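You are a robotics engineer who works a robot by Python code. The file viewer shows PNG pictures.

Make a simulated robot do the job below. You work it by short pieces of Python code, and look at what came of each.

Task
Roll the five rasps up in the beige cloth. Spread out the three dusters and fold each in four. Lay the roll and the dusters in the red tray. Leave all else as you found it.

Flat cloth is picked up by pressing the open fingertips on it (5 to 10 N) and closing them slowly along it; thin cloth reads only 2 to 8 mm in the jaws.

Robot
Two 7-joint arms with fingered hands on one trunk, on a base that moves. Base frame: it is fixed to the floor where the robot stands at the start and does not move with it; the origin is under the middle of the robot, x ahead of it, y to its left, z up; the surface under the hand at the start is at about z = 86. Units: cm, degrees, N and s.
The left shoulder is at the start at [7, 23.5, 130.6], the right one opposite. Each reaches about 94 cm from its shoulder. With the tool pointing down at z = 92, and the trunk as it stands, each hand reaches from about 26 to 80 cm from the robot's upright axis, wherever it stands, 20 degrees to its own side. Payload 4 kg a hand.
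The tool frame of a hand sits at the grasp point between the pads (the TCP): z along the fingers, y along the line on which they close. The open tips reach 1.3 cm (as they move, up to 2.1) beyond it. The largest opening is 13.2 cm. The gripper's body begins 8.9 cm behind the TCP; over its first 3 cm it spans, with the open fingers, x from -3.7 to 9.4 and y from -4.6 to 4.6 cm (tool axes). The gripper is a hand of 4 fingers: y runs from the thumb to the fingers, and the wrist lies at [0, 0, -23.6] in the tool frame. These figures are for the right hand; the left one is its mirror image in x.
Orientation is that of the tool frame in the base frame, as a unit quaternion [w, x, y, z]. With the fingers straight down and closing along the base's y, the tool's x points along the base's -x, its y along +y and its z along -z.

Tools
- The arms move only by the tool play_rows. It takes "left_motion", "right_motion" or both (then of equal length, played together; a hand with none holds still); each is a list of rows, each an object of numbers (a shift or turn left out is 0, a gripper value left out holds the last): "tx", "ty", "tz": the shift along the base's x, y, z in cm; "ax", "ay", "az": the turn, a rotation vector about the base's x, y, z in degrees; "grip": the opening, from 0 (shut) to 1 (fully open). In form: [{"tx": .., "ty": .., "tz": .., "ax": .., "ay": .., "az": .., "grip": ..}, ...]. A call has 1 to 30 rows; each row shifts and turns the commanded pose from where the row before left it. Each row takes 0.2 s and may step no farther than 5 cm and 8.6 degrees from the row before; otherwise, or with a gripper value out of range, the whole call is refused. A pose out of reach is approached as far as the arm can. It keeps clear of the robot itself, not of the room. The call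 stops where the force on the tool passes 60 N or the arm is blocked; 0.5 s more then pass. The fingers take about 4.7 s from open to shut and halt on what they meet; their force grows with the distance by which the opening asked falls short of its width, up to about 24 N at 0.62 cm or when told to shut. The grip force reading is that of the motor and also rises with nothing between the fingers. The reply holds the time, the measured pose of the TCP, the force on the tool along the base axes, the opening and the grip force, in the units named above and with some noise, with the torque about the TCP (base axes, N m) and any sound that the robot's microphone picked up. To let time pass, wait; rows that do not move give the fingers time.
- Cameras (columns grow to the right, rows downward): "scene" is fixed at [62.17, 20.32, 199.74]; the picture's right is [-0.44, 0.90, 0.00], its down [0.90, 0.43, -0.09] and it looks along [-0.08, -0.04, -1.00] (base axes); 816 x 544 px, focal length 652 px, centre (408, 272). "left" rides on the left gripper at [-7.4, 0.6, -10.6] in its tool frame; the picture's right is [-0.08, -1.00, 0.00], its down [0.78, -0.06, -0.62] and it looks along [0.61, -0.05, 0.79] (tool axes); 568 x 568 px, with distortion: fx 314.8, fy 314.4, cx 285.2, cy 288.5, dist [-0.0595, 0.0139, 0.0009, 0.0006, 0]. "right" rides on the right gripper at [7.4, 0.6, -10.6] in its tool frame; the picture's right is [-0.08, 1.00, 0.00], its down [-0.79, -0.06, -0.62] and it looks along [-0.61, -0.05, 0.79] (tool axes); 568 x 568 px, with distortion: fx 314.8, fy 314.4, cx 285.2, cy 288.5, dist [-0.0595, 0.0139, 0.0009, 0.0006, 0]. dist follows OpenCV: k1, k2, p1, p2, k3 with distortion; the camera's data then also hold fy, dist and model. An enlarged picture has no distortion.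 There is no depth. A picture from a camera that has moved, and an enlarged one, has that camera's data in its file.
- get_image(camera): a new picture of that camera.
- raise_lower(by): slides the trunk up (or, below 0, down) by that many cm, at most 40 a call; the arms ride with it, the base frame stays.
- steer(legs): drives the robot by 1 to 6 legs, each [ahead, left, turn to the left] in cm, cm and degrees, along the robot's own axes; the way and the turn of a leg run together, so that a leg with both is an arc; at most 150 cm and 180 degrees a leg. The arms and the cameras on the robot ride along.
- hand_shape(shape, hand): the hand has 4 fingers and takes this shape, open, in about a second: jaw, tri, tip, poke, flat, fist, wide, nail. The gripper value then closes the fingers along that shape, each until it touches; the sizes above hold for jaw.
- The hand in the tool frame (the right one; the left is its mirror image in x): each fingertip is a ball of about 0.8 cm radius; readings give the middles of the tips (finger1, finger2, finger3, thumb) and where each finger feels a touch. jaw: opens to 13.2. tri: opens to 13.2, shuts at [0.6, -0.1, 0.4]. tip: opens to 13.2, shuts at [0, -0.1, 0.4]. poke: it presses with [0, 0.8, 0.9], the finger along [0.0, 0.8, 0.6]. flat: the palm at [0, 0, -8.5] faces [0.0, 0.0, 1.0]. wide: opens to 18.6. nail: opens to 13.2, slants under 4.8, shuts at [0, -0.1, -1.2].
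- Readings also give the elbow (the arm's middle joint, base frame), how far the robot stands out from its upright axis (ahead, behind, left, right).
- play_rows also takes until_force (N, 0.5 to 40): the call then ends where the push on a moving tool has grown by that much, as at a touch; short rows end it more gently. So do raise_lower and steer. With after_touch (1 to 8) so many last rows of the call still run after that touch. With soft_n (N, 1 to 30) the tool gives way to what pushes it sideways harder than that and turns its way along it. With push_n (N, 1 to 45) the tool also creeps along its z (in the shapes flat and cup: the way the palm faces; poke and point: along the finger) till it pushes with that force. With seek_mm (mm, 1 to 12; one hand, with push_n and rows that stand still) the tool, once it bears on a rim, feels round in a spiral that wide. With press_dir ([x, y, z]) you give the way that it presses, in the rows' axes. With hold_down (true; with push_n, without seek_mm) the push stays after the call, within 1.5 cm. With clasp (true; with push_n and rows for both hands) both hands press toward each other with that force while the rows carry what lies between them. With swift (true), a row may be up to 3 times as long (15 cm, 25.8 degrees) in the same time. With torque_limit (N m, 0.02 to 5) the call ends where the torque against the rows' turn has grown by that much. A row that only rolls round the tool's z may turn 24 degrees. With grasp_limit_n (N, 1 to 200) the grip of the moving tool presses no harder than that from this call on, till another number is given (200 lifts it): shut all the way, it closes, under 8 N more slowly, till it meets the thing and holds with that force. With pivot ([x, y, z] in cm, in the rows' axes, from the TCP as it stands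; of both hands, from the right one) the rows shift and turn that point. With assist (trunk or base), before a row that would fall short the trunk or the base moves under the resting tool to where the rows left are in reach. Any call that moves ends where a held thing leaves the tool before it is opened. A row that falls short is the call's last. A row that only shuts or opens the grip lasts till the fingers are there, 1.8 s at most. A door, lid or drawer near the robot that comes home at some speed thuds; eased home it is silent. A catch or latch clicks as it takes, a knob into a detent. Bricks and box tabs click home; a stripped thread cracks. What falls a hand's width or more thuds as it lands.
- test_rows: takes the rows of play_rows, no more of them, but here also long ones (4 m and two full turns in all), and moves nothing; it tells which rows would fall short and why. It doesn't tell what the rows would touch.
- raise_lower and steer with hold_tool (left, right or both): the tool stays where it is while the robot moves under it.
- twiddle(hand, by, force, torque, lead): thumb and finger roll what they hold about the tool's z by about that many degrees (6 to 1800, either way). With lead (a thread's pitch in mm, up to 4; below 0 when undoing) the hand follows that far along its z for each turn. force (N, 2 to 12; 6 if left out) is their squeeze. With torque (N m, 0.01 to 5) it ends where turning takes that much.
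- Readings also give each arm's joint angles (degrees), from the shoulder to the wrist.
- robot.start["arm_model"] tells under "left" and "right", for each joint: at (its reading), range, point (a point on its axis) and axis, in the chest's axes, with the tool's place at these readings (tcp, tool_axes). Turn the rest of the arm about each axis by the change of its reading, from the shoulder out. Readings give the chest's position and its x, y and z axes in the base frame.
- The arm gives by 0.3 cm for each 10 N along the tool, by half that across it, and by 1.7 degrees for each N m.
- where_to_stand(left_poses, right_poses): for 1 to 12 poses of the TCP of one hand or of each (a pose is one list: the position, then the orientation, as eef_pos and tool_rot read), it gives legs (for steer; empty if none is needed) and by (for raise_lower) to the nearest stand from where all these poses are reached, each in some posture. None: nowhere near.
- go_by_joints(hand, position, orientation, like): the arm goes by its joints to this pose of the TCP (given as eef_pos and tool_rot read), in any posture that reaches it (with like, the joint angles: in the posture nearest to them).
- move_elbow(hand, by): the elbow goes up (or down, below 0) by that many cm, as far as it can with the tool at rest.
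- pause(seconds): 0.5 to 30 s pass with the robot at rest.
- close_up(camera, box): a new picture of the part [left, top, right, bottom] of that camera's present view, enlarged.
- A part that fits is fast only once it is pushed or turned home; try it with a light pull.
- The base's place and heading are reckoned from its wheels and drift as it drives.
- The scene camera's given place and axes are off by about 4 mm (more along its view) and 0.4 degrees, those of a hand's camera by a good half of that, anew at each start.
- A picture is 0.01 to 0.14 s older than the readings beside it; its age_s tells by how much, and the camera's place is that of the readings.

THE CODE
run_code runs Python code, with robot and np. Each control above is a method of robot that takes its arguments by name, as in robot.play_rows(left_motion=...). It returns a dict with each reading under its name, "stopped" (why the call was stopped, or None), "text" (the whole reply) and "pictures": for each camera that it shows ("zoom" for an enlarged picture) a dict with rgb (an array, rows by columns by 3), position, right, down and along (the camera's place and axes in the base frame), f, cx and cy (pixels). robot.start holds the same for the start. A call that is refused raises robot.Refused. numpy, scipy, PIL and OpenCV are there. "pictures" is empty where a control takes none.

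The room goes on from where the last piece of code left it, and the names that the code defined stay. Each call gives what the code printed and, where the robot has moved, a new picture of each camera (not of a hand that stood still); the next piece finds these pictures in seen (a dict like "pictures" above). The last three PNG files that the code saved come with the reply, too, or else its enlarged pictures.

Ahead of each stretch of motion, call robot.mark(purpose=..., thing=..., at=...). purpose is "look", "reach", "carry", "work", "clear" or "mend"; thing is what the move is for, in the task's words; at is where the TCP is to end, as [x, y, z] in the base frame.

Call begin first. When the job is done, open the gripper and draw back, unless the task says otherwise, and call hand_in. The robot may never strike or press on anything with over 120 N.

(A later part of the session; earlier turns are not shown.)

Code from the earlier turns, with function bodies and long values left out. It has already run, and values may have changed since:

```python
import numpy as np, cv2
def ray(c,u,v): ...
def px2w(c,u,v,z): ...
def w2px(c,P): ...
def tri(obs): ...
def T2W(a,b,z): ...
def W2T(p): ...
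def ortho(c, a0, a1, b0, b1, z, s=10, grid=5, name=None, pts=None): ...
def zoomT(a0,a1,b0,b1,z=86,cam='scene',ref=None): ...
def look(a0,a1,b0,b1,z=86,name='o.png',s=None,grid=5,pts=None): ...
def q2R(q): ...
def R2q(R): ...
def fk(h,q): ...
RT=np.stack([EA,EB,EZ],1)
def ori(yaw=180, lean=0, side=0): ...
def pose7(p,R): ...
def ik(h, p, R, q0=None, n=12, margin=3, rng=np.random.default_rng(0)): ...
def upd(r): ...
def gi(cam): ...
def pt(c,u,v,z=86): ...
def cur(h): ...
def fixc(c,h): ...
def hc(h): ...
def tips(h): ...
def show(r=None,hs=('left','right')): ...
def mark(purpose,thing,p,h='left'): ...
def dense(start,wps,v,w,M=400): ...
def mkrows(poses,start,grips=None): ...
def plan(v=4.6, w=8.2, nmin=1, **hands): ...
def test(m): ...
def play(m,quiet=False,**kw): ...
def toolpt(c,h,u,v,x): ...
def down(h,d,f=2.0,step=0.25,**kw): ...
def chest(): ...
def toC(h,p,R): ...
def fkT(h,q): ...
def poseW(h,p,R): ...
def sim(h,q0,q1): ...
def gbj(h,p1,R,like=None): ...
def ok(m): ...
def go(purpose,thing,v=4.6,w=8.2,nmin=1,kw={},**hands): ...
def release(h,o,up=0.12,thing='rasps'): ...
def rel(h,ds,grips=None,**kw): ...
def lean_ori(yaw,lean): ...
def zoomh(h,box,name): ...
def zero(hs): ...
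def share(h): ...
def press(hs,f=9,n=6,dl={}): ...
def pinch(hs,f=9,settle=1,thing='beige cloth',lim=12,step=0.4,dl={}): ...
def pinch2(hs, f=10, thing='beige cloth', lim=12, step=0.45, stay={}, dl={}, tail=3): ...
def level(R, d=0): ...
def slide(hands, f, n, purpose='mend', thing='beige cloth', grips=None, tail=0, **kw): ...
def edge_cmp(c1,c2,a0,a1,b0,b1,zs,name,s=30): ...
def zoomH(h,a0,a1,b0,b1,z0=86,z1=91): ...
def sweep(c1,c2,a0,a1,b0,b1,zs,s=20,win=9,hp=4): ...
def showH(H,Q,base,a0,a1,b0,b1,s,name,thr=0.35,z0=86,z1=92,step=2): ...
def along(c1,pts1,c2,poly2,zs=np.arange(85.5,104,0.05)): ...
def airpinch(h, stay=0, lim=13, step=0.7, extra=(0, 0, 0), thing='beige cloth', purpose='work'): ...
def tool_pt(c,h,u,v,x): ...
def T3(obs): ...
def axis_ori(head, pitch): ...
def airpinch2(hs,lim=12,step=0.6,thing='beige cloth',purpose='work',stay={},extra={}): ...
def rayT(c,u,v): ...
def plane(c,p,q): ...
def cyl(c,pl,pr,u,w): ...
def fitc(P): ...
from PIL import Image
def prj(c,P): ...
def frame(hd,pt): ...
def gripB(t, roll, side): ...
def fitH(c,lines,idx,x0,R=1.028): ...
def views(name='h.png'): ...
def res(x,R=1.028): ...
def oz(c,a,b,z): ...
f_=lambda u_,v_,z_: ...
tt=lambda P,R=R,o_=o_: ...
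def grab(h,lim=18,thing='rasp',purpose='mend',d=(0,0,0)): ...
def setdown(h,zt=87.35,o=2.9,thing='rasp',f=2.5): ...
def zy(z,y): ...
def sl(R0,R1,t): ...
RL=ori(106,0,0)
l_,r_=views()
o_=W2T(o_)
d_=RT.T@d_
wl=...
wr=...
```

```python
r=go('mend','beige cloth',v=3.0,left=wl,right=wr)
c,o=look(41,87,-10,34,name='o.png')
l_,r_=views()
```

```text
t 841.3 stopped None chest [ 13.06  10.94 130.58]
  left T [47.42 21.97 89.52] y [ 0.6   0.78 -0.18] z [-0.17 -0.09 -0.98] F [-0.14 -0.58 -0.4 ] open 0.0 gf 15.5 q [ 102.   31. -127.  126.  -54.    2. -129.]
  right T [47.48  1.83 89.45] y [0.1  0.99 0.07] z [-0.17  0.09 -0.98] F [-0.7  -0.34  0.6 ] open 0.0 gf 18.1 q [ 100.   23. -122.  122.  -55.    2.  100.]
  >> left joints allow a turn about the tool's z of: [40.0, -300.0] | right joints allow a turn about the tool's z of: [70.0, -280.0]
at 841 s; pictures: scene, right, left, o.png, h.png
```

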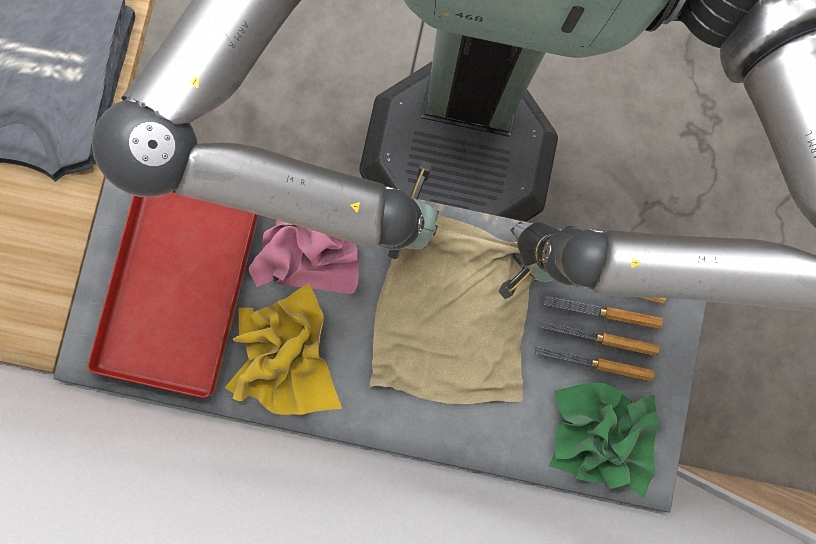

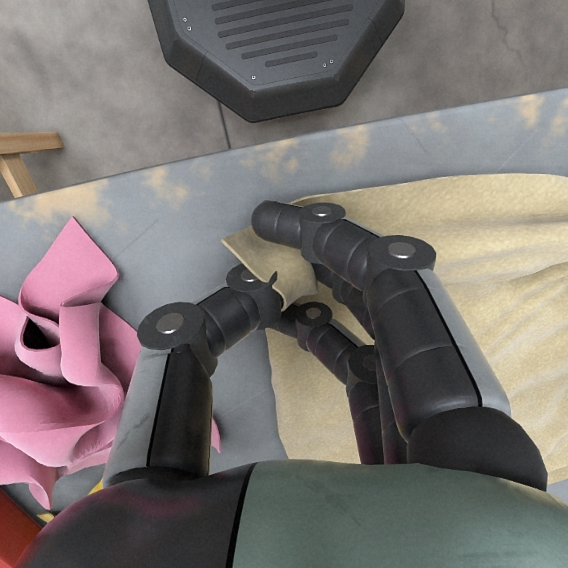

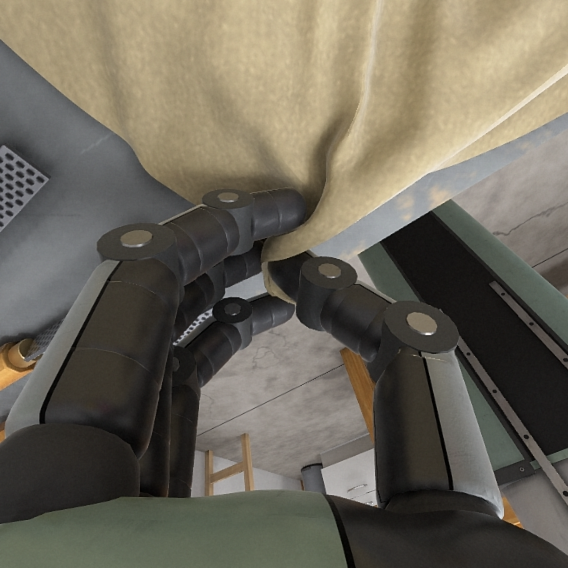

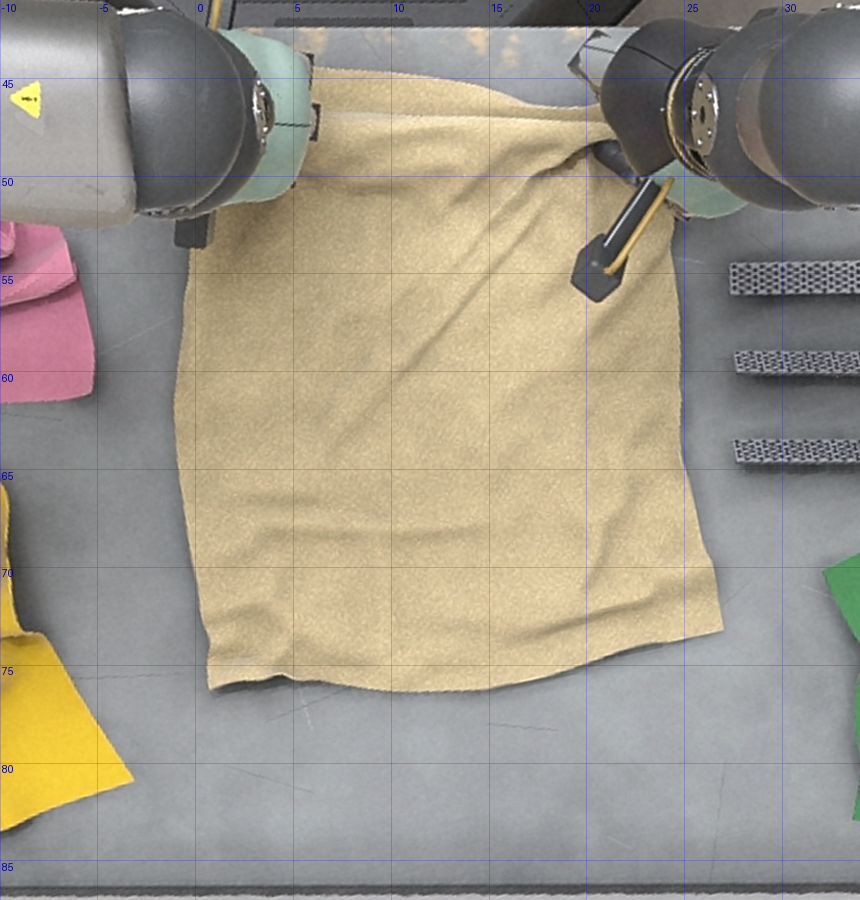

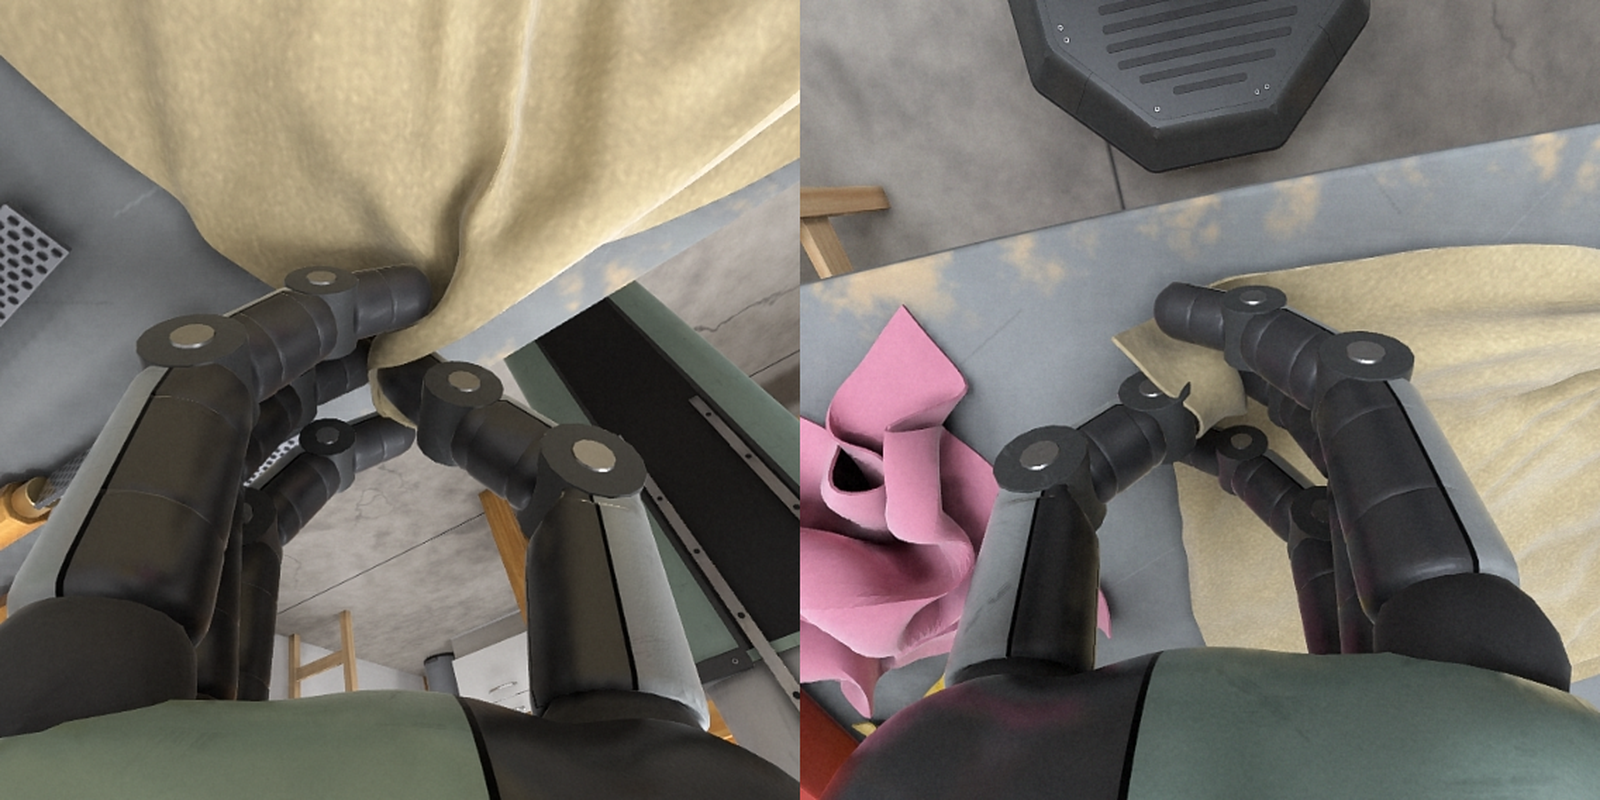

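```python
mark('clear','beige cloth',cur('left')[0],'left')
r=upd(robot.play_rows(left_motion=[{'grip':5.5/13.2}],right_motion=[{'grip':5.5/13.2}]))
r=go('clear','beige cloth',v=3.5,left=[((47.5,23.0,94.0),ori(56,-8,-5),5.5),((50.0,33.0,98.0),ori(120,-3,-5),4.0)],right=[((47.5,0.5,94.0),ori(88,-8,5),5.5),((52.0,-8.0,99.0),ori(140,-3,8),4.0)])
c,o=look(41,82,-8,32,name='o.png',grid=2)
l_,r_=views()
```

```text
t 845.6 stopped None chest [ 13.01  10.95 130.62]
  left T [50. 33. 98.] y [-0.5   0.86 -0.04] z [-0.06 -0.08 -0.99] F [-0.41 -0.   -0.1 ] open 3.84 gf 0.1 q [ 116.   55. -125.  135.  -66.    6.  -74.]
  right T [52.05 -7.97 99.03] y [-0.77  0.63  0.13] z [-0.06  0.14 -0.99] F [-0.44 -0.1   0.6 ] open 4.05 gf 0.1 q [ 118.   45. -126.  131.  -58.   10.   32.]
  >> left joints allow a turn about the tool's z of: [100.0, -240.0] | right joints allow a turn about the tool's z of: [140.0, -200.0]
at 846 s; pictures: scene, right, left, o.png, h.png
```

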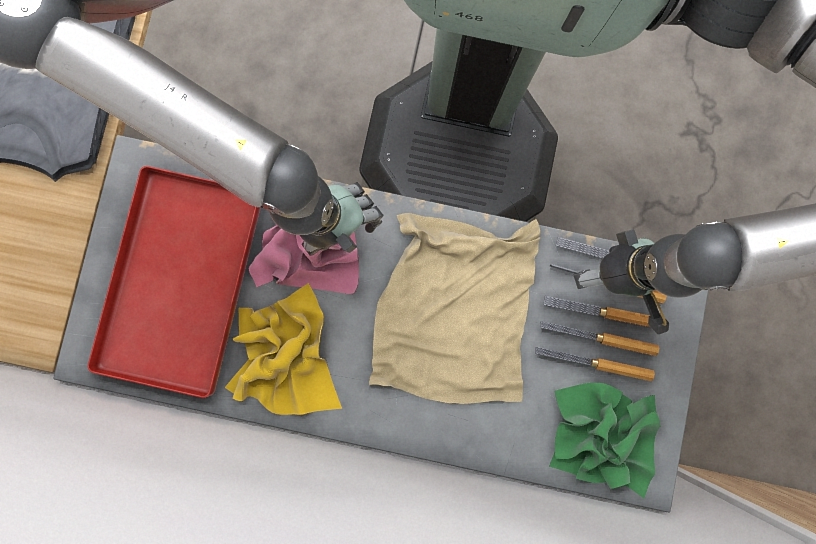

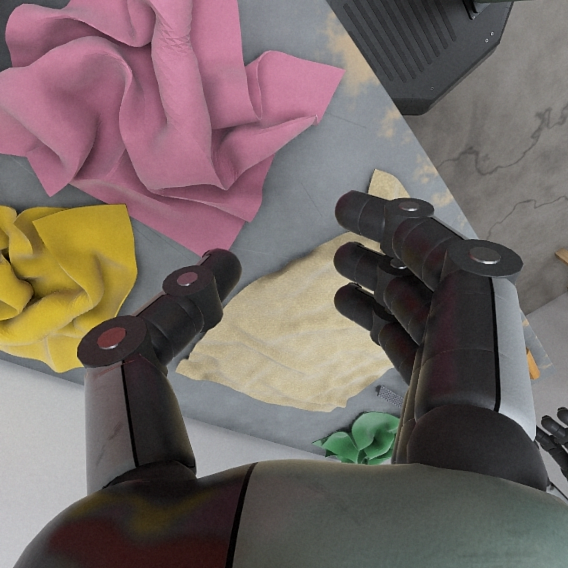

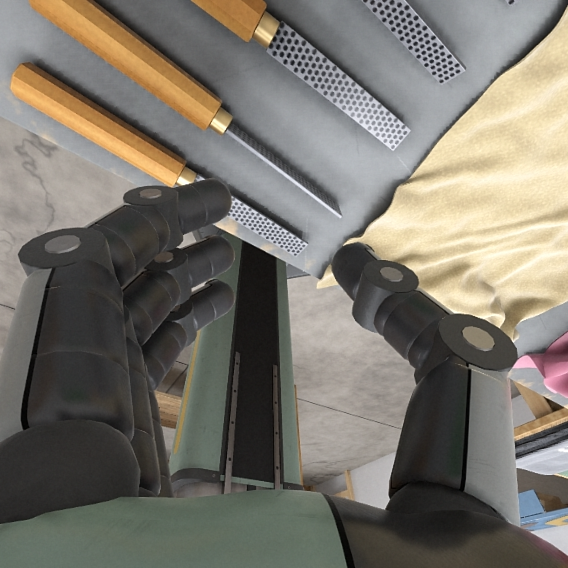

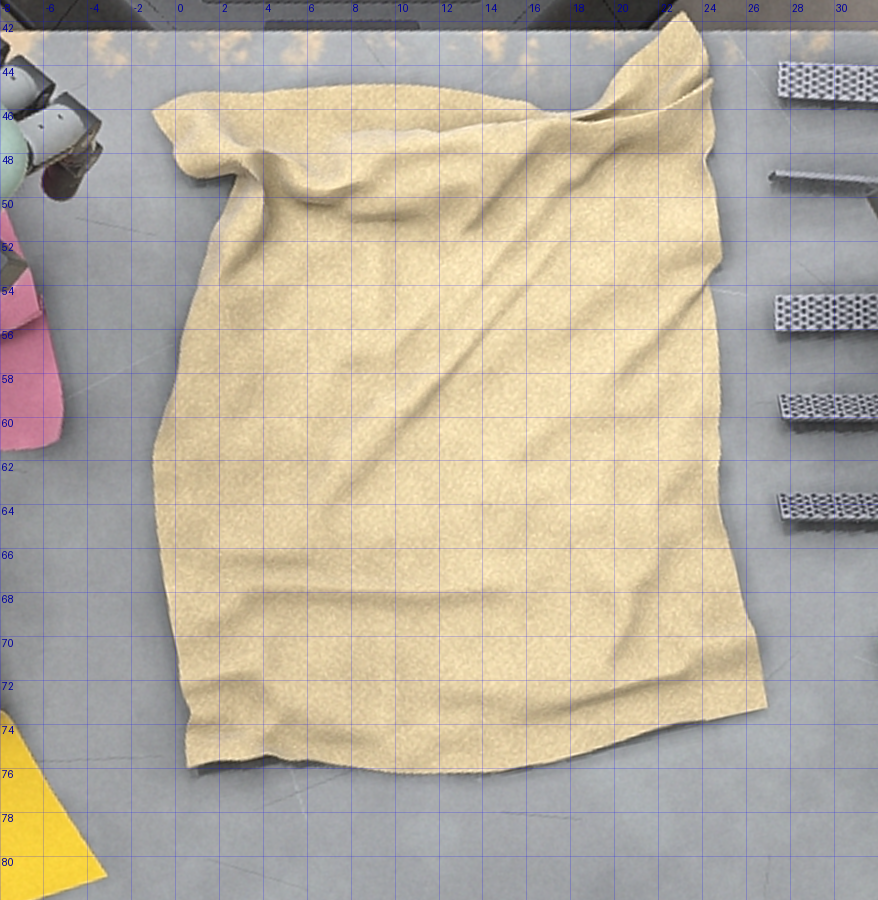

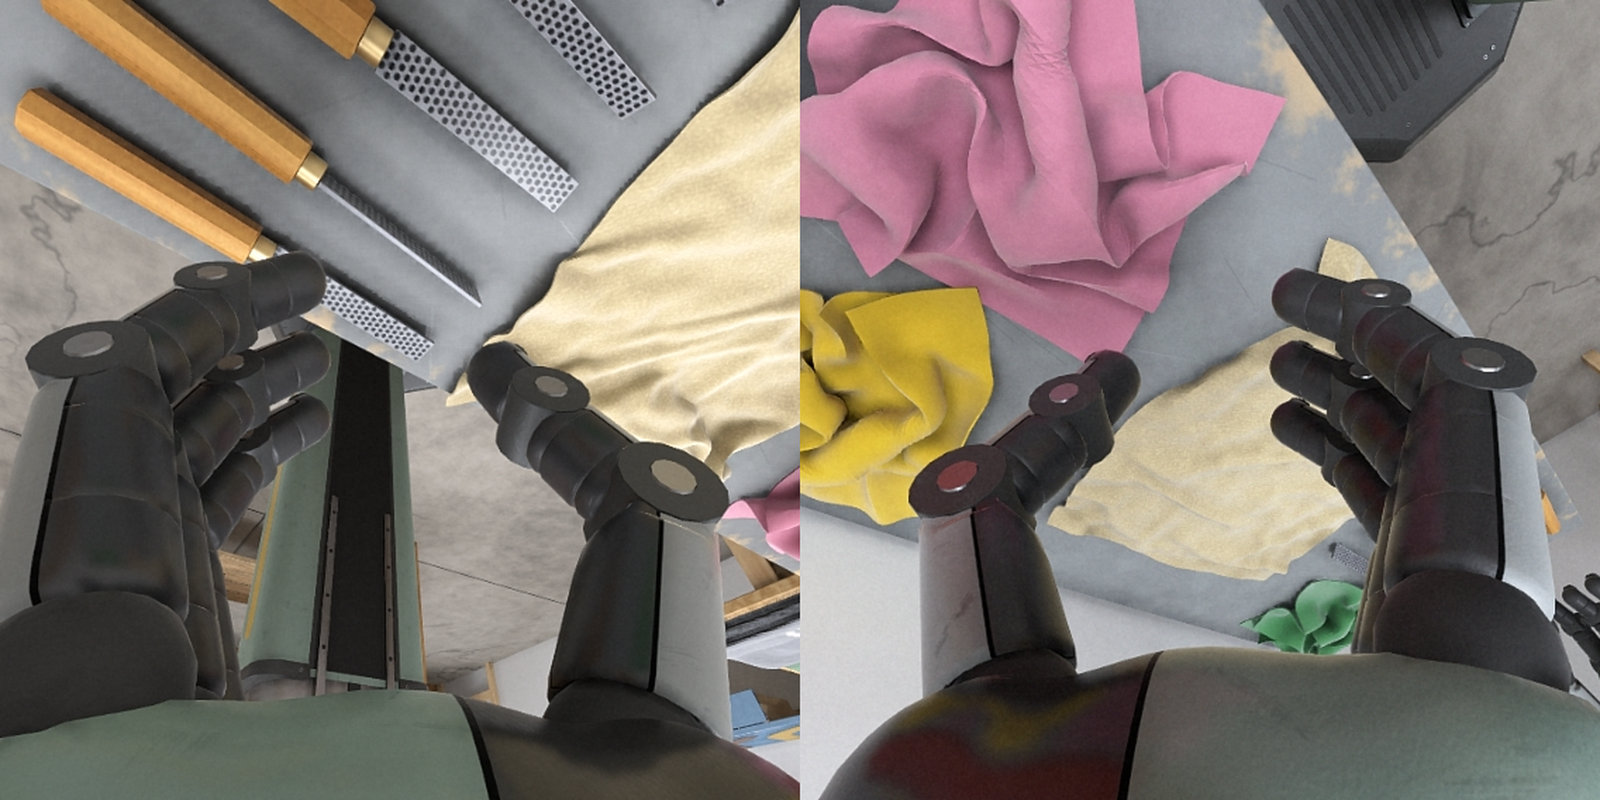

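```python
R=ori(179,0,0)
r=go('reach','rasps',v=3.5,left=[((50.3,41.2,91.5),R,12.3)])
r=upd(robot.play_rows(left_motion=[{'grip':12.3/13.2}]))
l_=hc('left');Image.fromarray(l_['rgb']).resize((900,900),Image.LANCZOS).save('h.png')
o=ortho(l_,41,68,26,52,87.6,s=36,grid=1,name='o.png')
print(tips('left'),r['left_opening'])
```

```text
t 848.6 stopped None chest [ 12.98  10.96 130.72]
  left T [50.29 41.12 91.47] y [-1.    0.02  0.  ] z [-0.  0. -1.] F [-0.07 -0.29 -0.4 ] open 12.36 gf 0.1 q [ 107.   65. -128.  130.  -68.   -8.  -30.]
  >> left joints allow a turn about the tool's z of: [140.0, -200.0]
[[43.3  43.6  90.98]
 [43.3  41.31 90.93]
 [43.37 38.92 90.8 ]
 [57.53 40.9  91.06]] 12.36
at 849 s; pictures: scene, left, h.png, o.png
```

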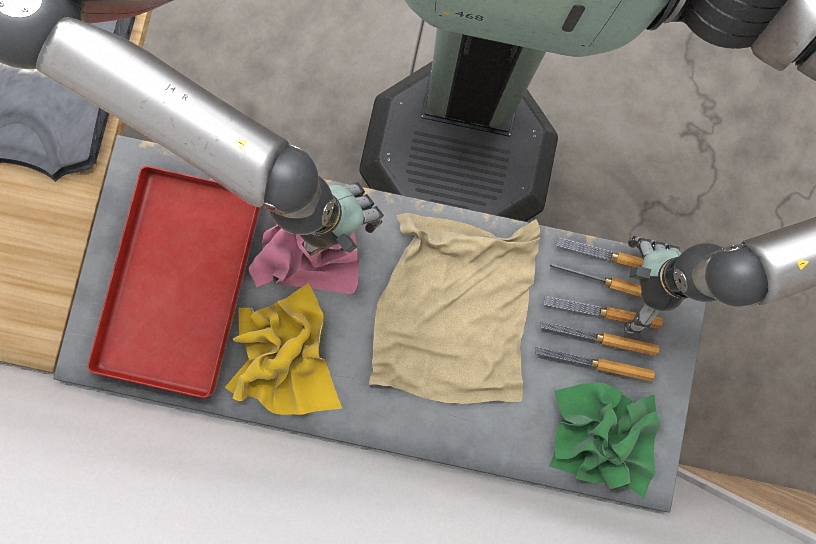

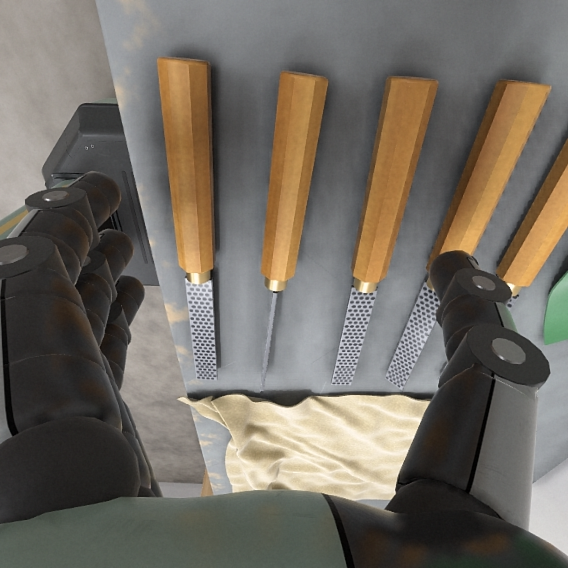

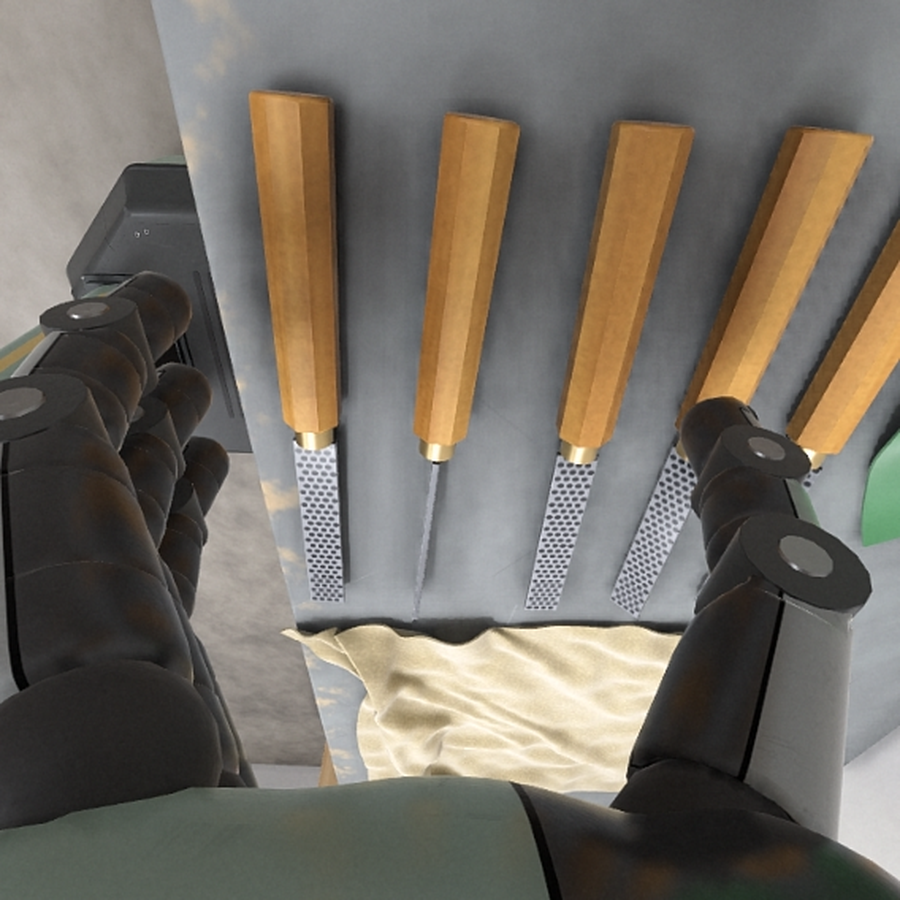

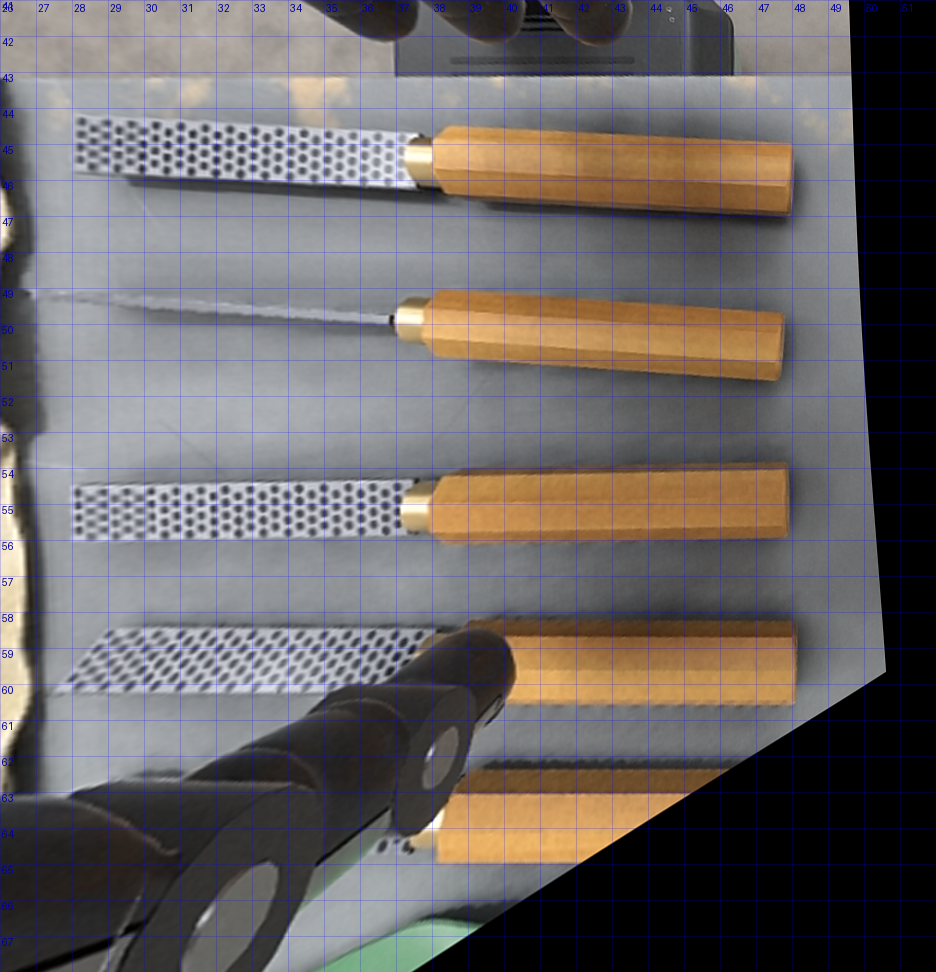

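```python
R=ori(179.5,0,0)
r=go('reach','rasps',v=2.0,kw=dict(until_force=4),left=[((50.15,40.85,87.5),R,12.2)])
print(tips('left'))
assert cur('left')[0][2]<87.7
o0=r['left_opening'];gs=list(np.arange(o0-0.6,5.9,-0.6));rows=[]
prev=o0
for g in gs:
    w=RT@np.array([(prev-g)/2*0.95,0,0]);rows.append(dict(tx=float(w[0]),ty=float(w[1]),grip=float(g/13.2)));prev=g
mark('work','rasps',[53,40.85,87.5],'left')
r=upd(robot.play_rows(left_motion=rows+[{'tz':0}]*2,grasp_limit_n=8));show(r,['left']);print(tips('left'))
l_=hc('left');Image.fromarray(l_['rgb']).resize((900,900),Image.LANCZOS).save('h.png')
```

```text
t 850.9 stopped None chest [ 12.98  11.03 130.84]
  left T [50.17 40.82 87.49] y [-1.  0. -0.] z [ 0.  0. -1.] F [ 0.15 -0.24  0.  ] open 12.34 gf 0.1 q [  97.   64. -124.  126.  -65.  -14.  -32.]
  >> left joints allow a turn about the tool's z of: [140.0, -200.0]
[[43.14 43.19 86.97]
 [43.18 40.9  86.92]
 [43.29 38.51 86.79]
 [57.23 40.82 87.13]]
t 853.7 stopped None chest [ 12.99  11.   130.84]
  left T [53.11 40.85 87.56] y [-1.  0. -0.] z [ 0.  0. -1.] F [-0.44 -0.1   0.  ] open 6.04 gf 0.0 q [  96.   61. -123.  121.  -65.  -11.  -34.]
  >> left_mean force: [-0.54, -0.24, -0.22] | right_mean force: [-0.2, -0.47, 0.85] | left joints allow a turn about the tool's z of: [140.0, -200.0]
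[[49.11 43.29 87.04]
 [49.16 40.82 87.01]
 [49.1  38.54 86.96]
 [56.9  40.76 87.26]]
at 854 s; pictures: scene, left, h.png
```

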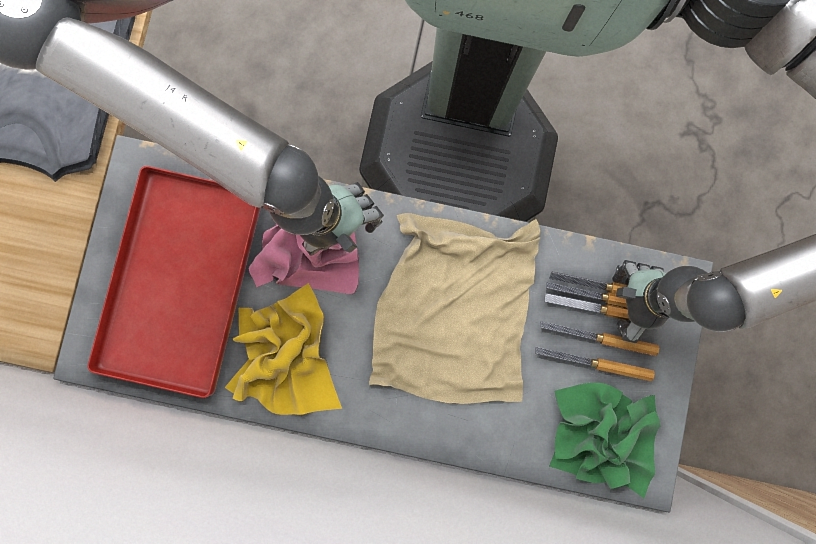

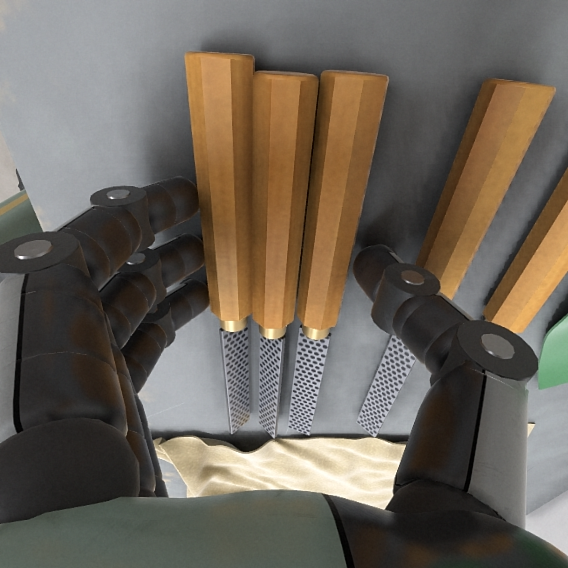

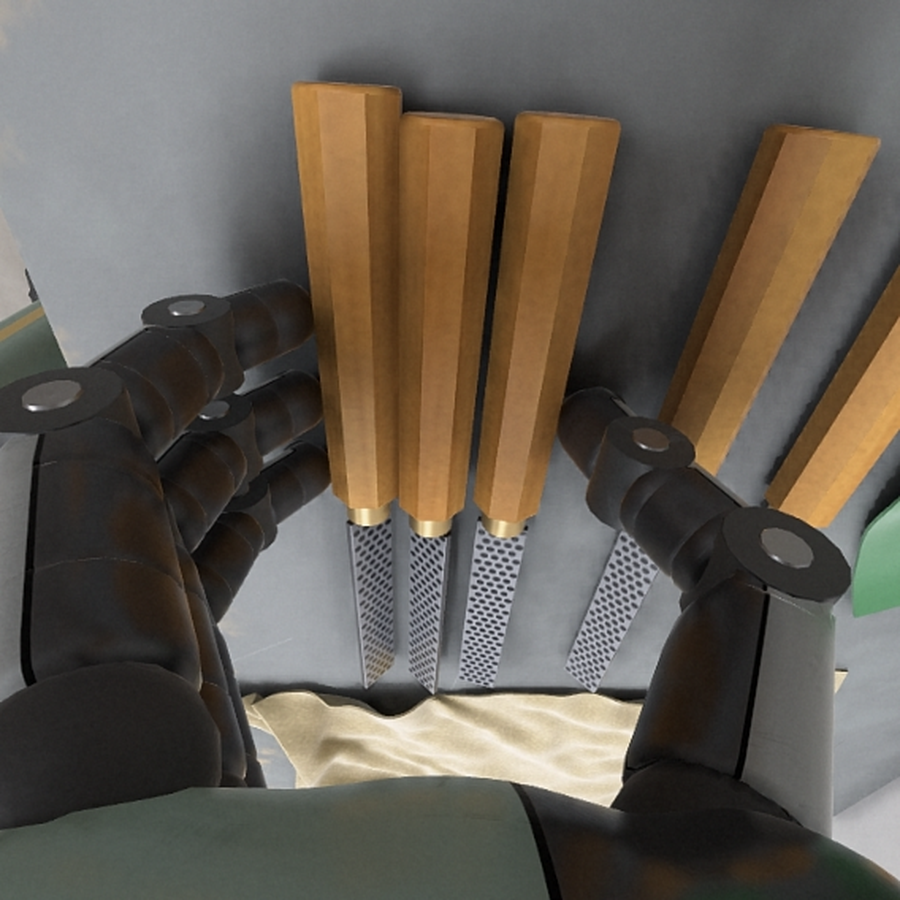

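```python
R=ori(179.5,-1.5,0)
r=go('reach','rasps',v=1.0,left=[((53.15,40.85,87.42),R,None)])
mark('work','rasps',cur('left')[0],'left')
r=upd(robot.play_rows(left_motion=[{'grip':5.7/13.2},{'grip':0},{'grip':0}],grasp_limit_n=16));show(r,['left']);print(tips('left'))
l_=hc('left');Image.fromarray(l_['rgb']).resize((900,900),Image.LANCZOS).save('h.png')
```

```text
t 854.8 stopped None chest [ 12.99  11.   130.84]
  left T [53.12 40.86 87.42] y [-1.    0.01  0.02] z [-0.02 -0.   -1.  ] F [-0.54  0.34  0.  ] open 6.27 gf 0.0 q [  96.   60. -123.  120.  -65.   -9.  -35.]
  >> left joints allow a turn about the tool's z of: [140.0, -210.0]
t 860.6 stopped None chest [ 12.99  11.   130.84]
  left T [53.11 40.87 87.4 ] y [-1.    0.01  0.02] z [-0.02 -0.   -1.  ] F [-0.82 -0.01 -0.4 ] open 5.19 gf 16.0 q [  96.   60. -123.  120.  -65.   -9.  -35.]
  >> left_mean force: [-0.65, -0.11, -0.55] | left_touch: [[-2.25, 2.9, 0.49], [0.05, 2.89, 0.57], [2.28, 2.96, 0.44], [0.0, -2.87, 0.34]] | right_mean force: [-0.14, -0.46, 0.8] | left joints allow a turn about the tool's z of: [140.0, -210.0]
[[49.62 43.26 86.96]
 [49.58 40.85 86.98]
 [49.63 38.6  87.02]
 [56.62 40.81 86.99]]
at 861 s; pictures: scene, left, h.png
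```

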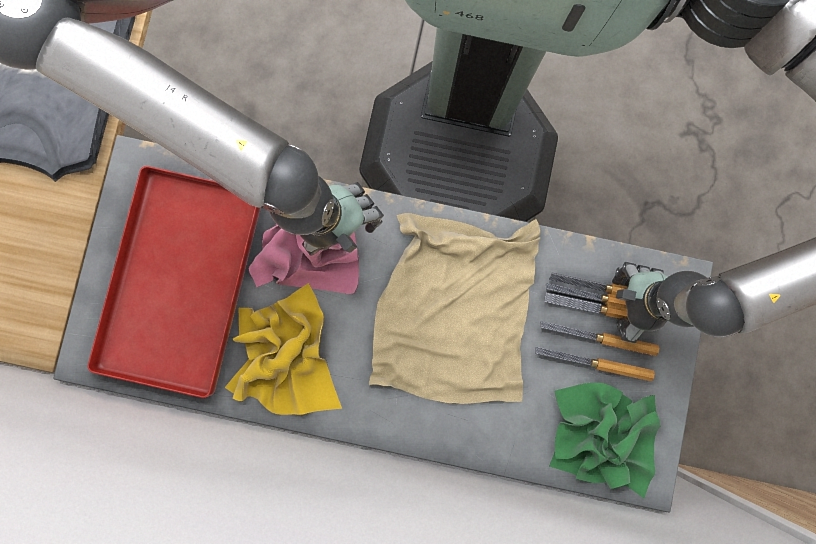

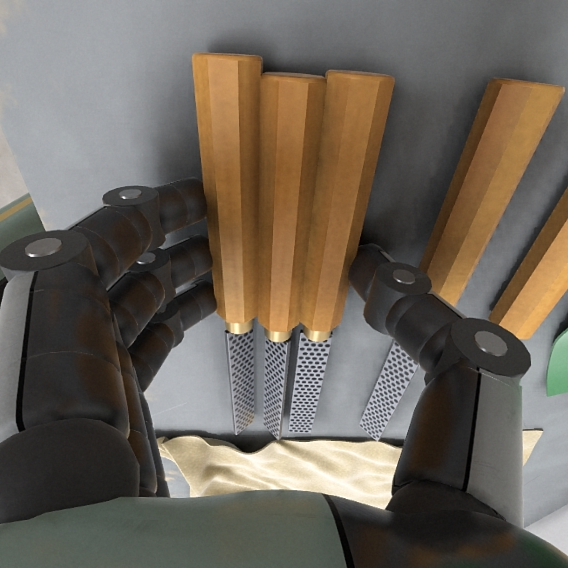

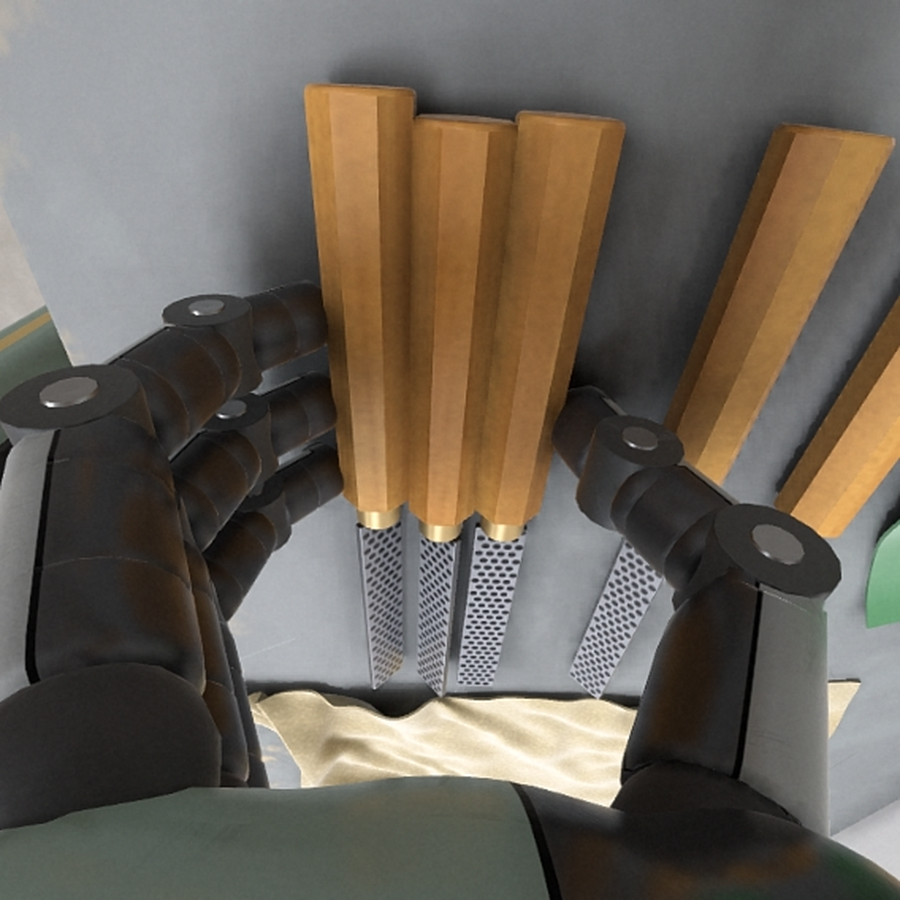

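```python
mark('carry','rasps',cur('left')[0]+[0,0,2.2],'left')
r=rel('left',[(0,0,0.4),(0,0,0.8),(0,0,1.0)])
l_=hc('left');Image.fromarray(l_['rgb']).resize((900,900),Image.LANCZOS).save('h.png')
```

```text
t 861.9 stopped None chest [ 12.98  11.01 130.84]
  left T [53.11 40.9  89.58] y [-1.    0.01  0.02] z [-0.02 -0.   -1.  ] F [-0.27  0.17 -2.  ] open 5.19 gf 16.1 q [  99.   62. -121.  122.  -68.   -8.  -34.]
  >> left_touch: [[-2.29, 2.91, 0.43], [-0.06, 2.96, 0.52], [2.23, 2.92, 0.48], [0.07, -2.79, 0.43]] | left joints allow a turn about the tool's z of: [140.0, -200.0]
at 862 s; pictures: scene, left, h.png
```

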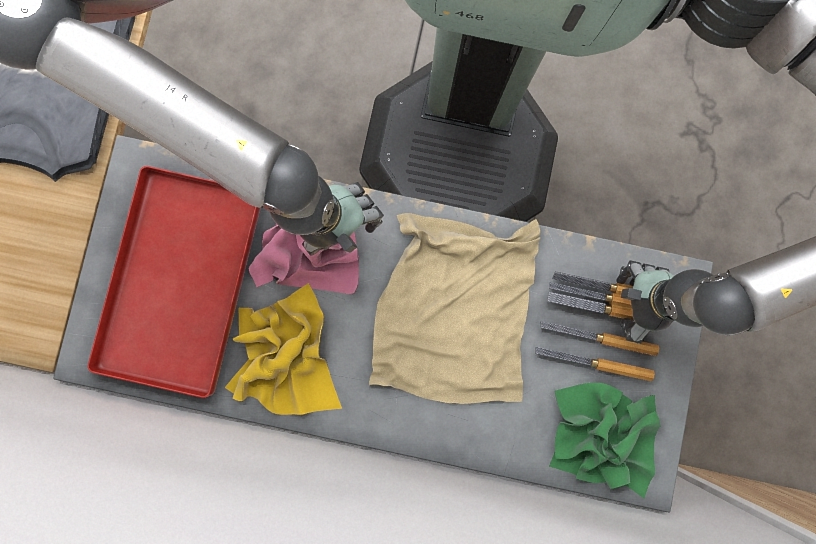

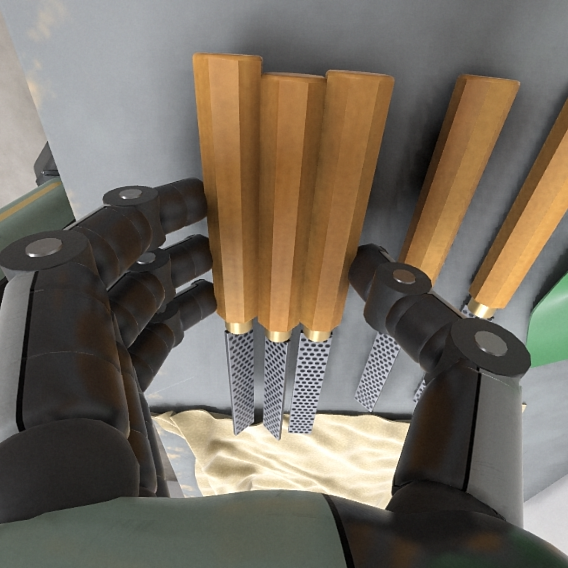

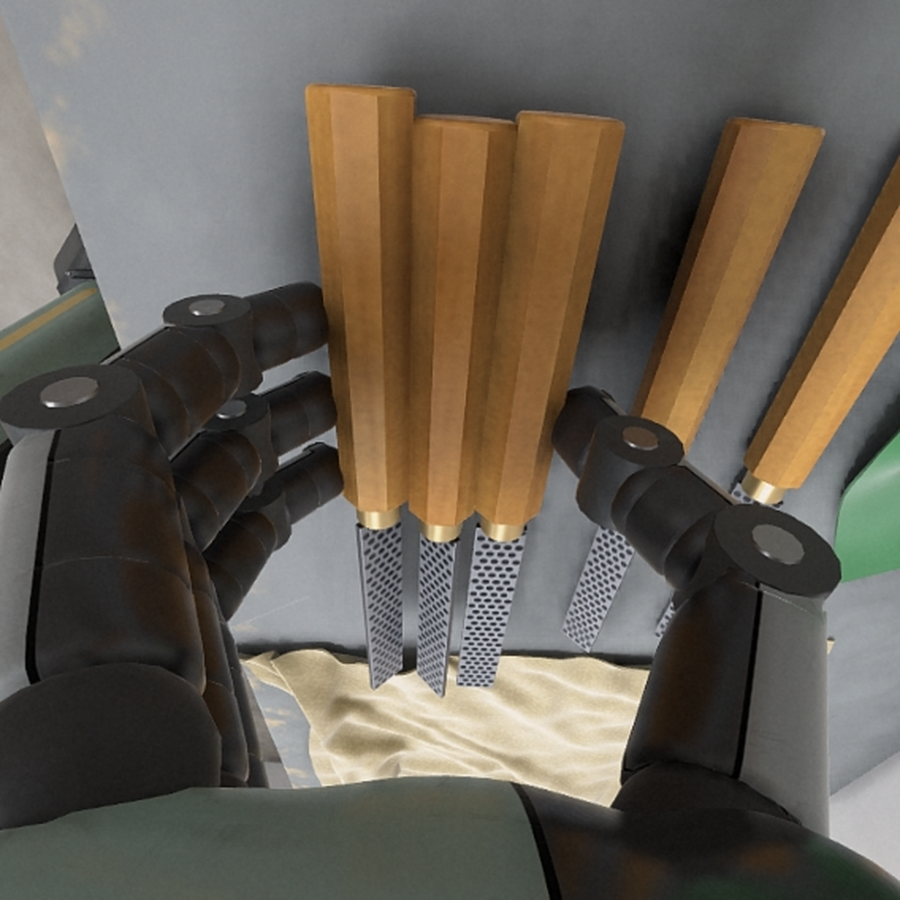

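```python
R=ori(181.5,-1.5,0)
r=go('carry','rasps',v=3.0,left=[((53.3,35.0,90.8),ori(180,-1.5,0),None),((58.0,20.0,90.8),R,None),((62.5,15.3,89.8),R,None),((62.5,15.3,88.5),R,None)],right=[((56.0,-10.0,99.0),ori(175,0,8),4.0)])
r=down('left',1.0,f=3.5,step=0.2)
l_,r_=views()
```

```text
t 867.6 stopped None chest [ 13.12  10.83 130.73]
  left T [62.58 15.2  88.48] y [-1.   -0.03  0.03] z [-0.03  0.01 -1.  ] F [ 0.07 -0.12 -2.3 ] open 5.19 gf 15.7 q [  92.   16. -112.   94.  -69.    1.  -10.]
  right T [56.01 -9.99 99.01] y [-1.    0.08  0.01] z [-0.    0.14 -0.99] F [-0.97 -0.18  0.1 ] open 4.05 gf 0.0 q [ 117.   47. -125.  126.  -60.    8.   -9.]
  >> left_touch: [[-2.33, 2.96, 0.48], [0.04, 2.93, 0.56], [2.3, 2.93, 0.48], [0.03, -2.88, 0.41]] | left joints allow a turn about the tool's z of: [180.0, -180.0] | right joints allow a turn about the tool's z of: [180.0, -160.0]
t 869.7 stopped None chest [ 13.12  10.82 130.73]
  left T [62.57 15.27 87.51] y [-1.   -0.03  0.03] z [-0.03  0.   -1.  ] F [-0.34 -0.12 -1.9 ] open 5.17 gf 15.8 q [  91.   16. -113.   94.  -68.    1.  -11.]
  >> left_touch: [[-2.22, 3.01, 0.48], [0.01, 2.89, 0.46], [2.3, 2.81, 0.58], [0.04, -2.77, 0.42]] | left joints allow a turn about the tool's z of: [180.0, -190.0]
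at 870 s; pictures: scene, right, left, h.png
```

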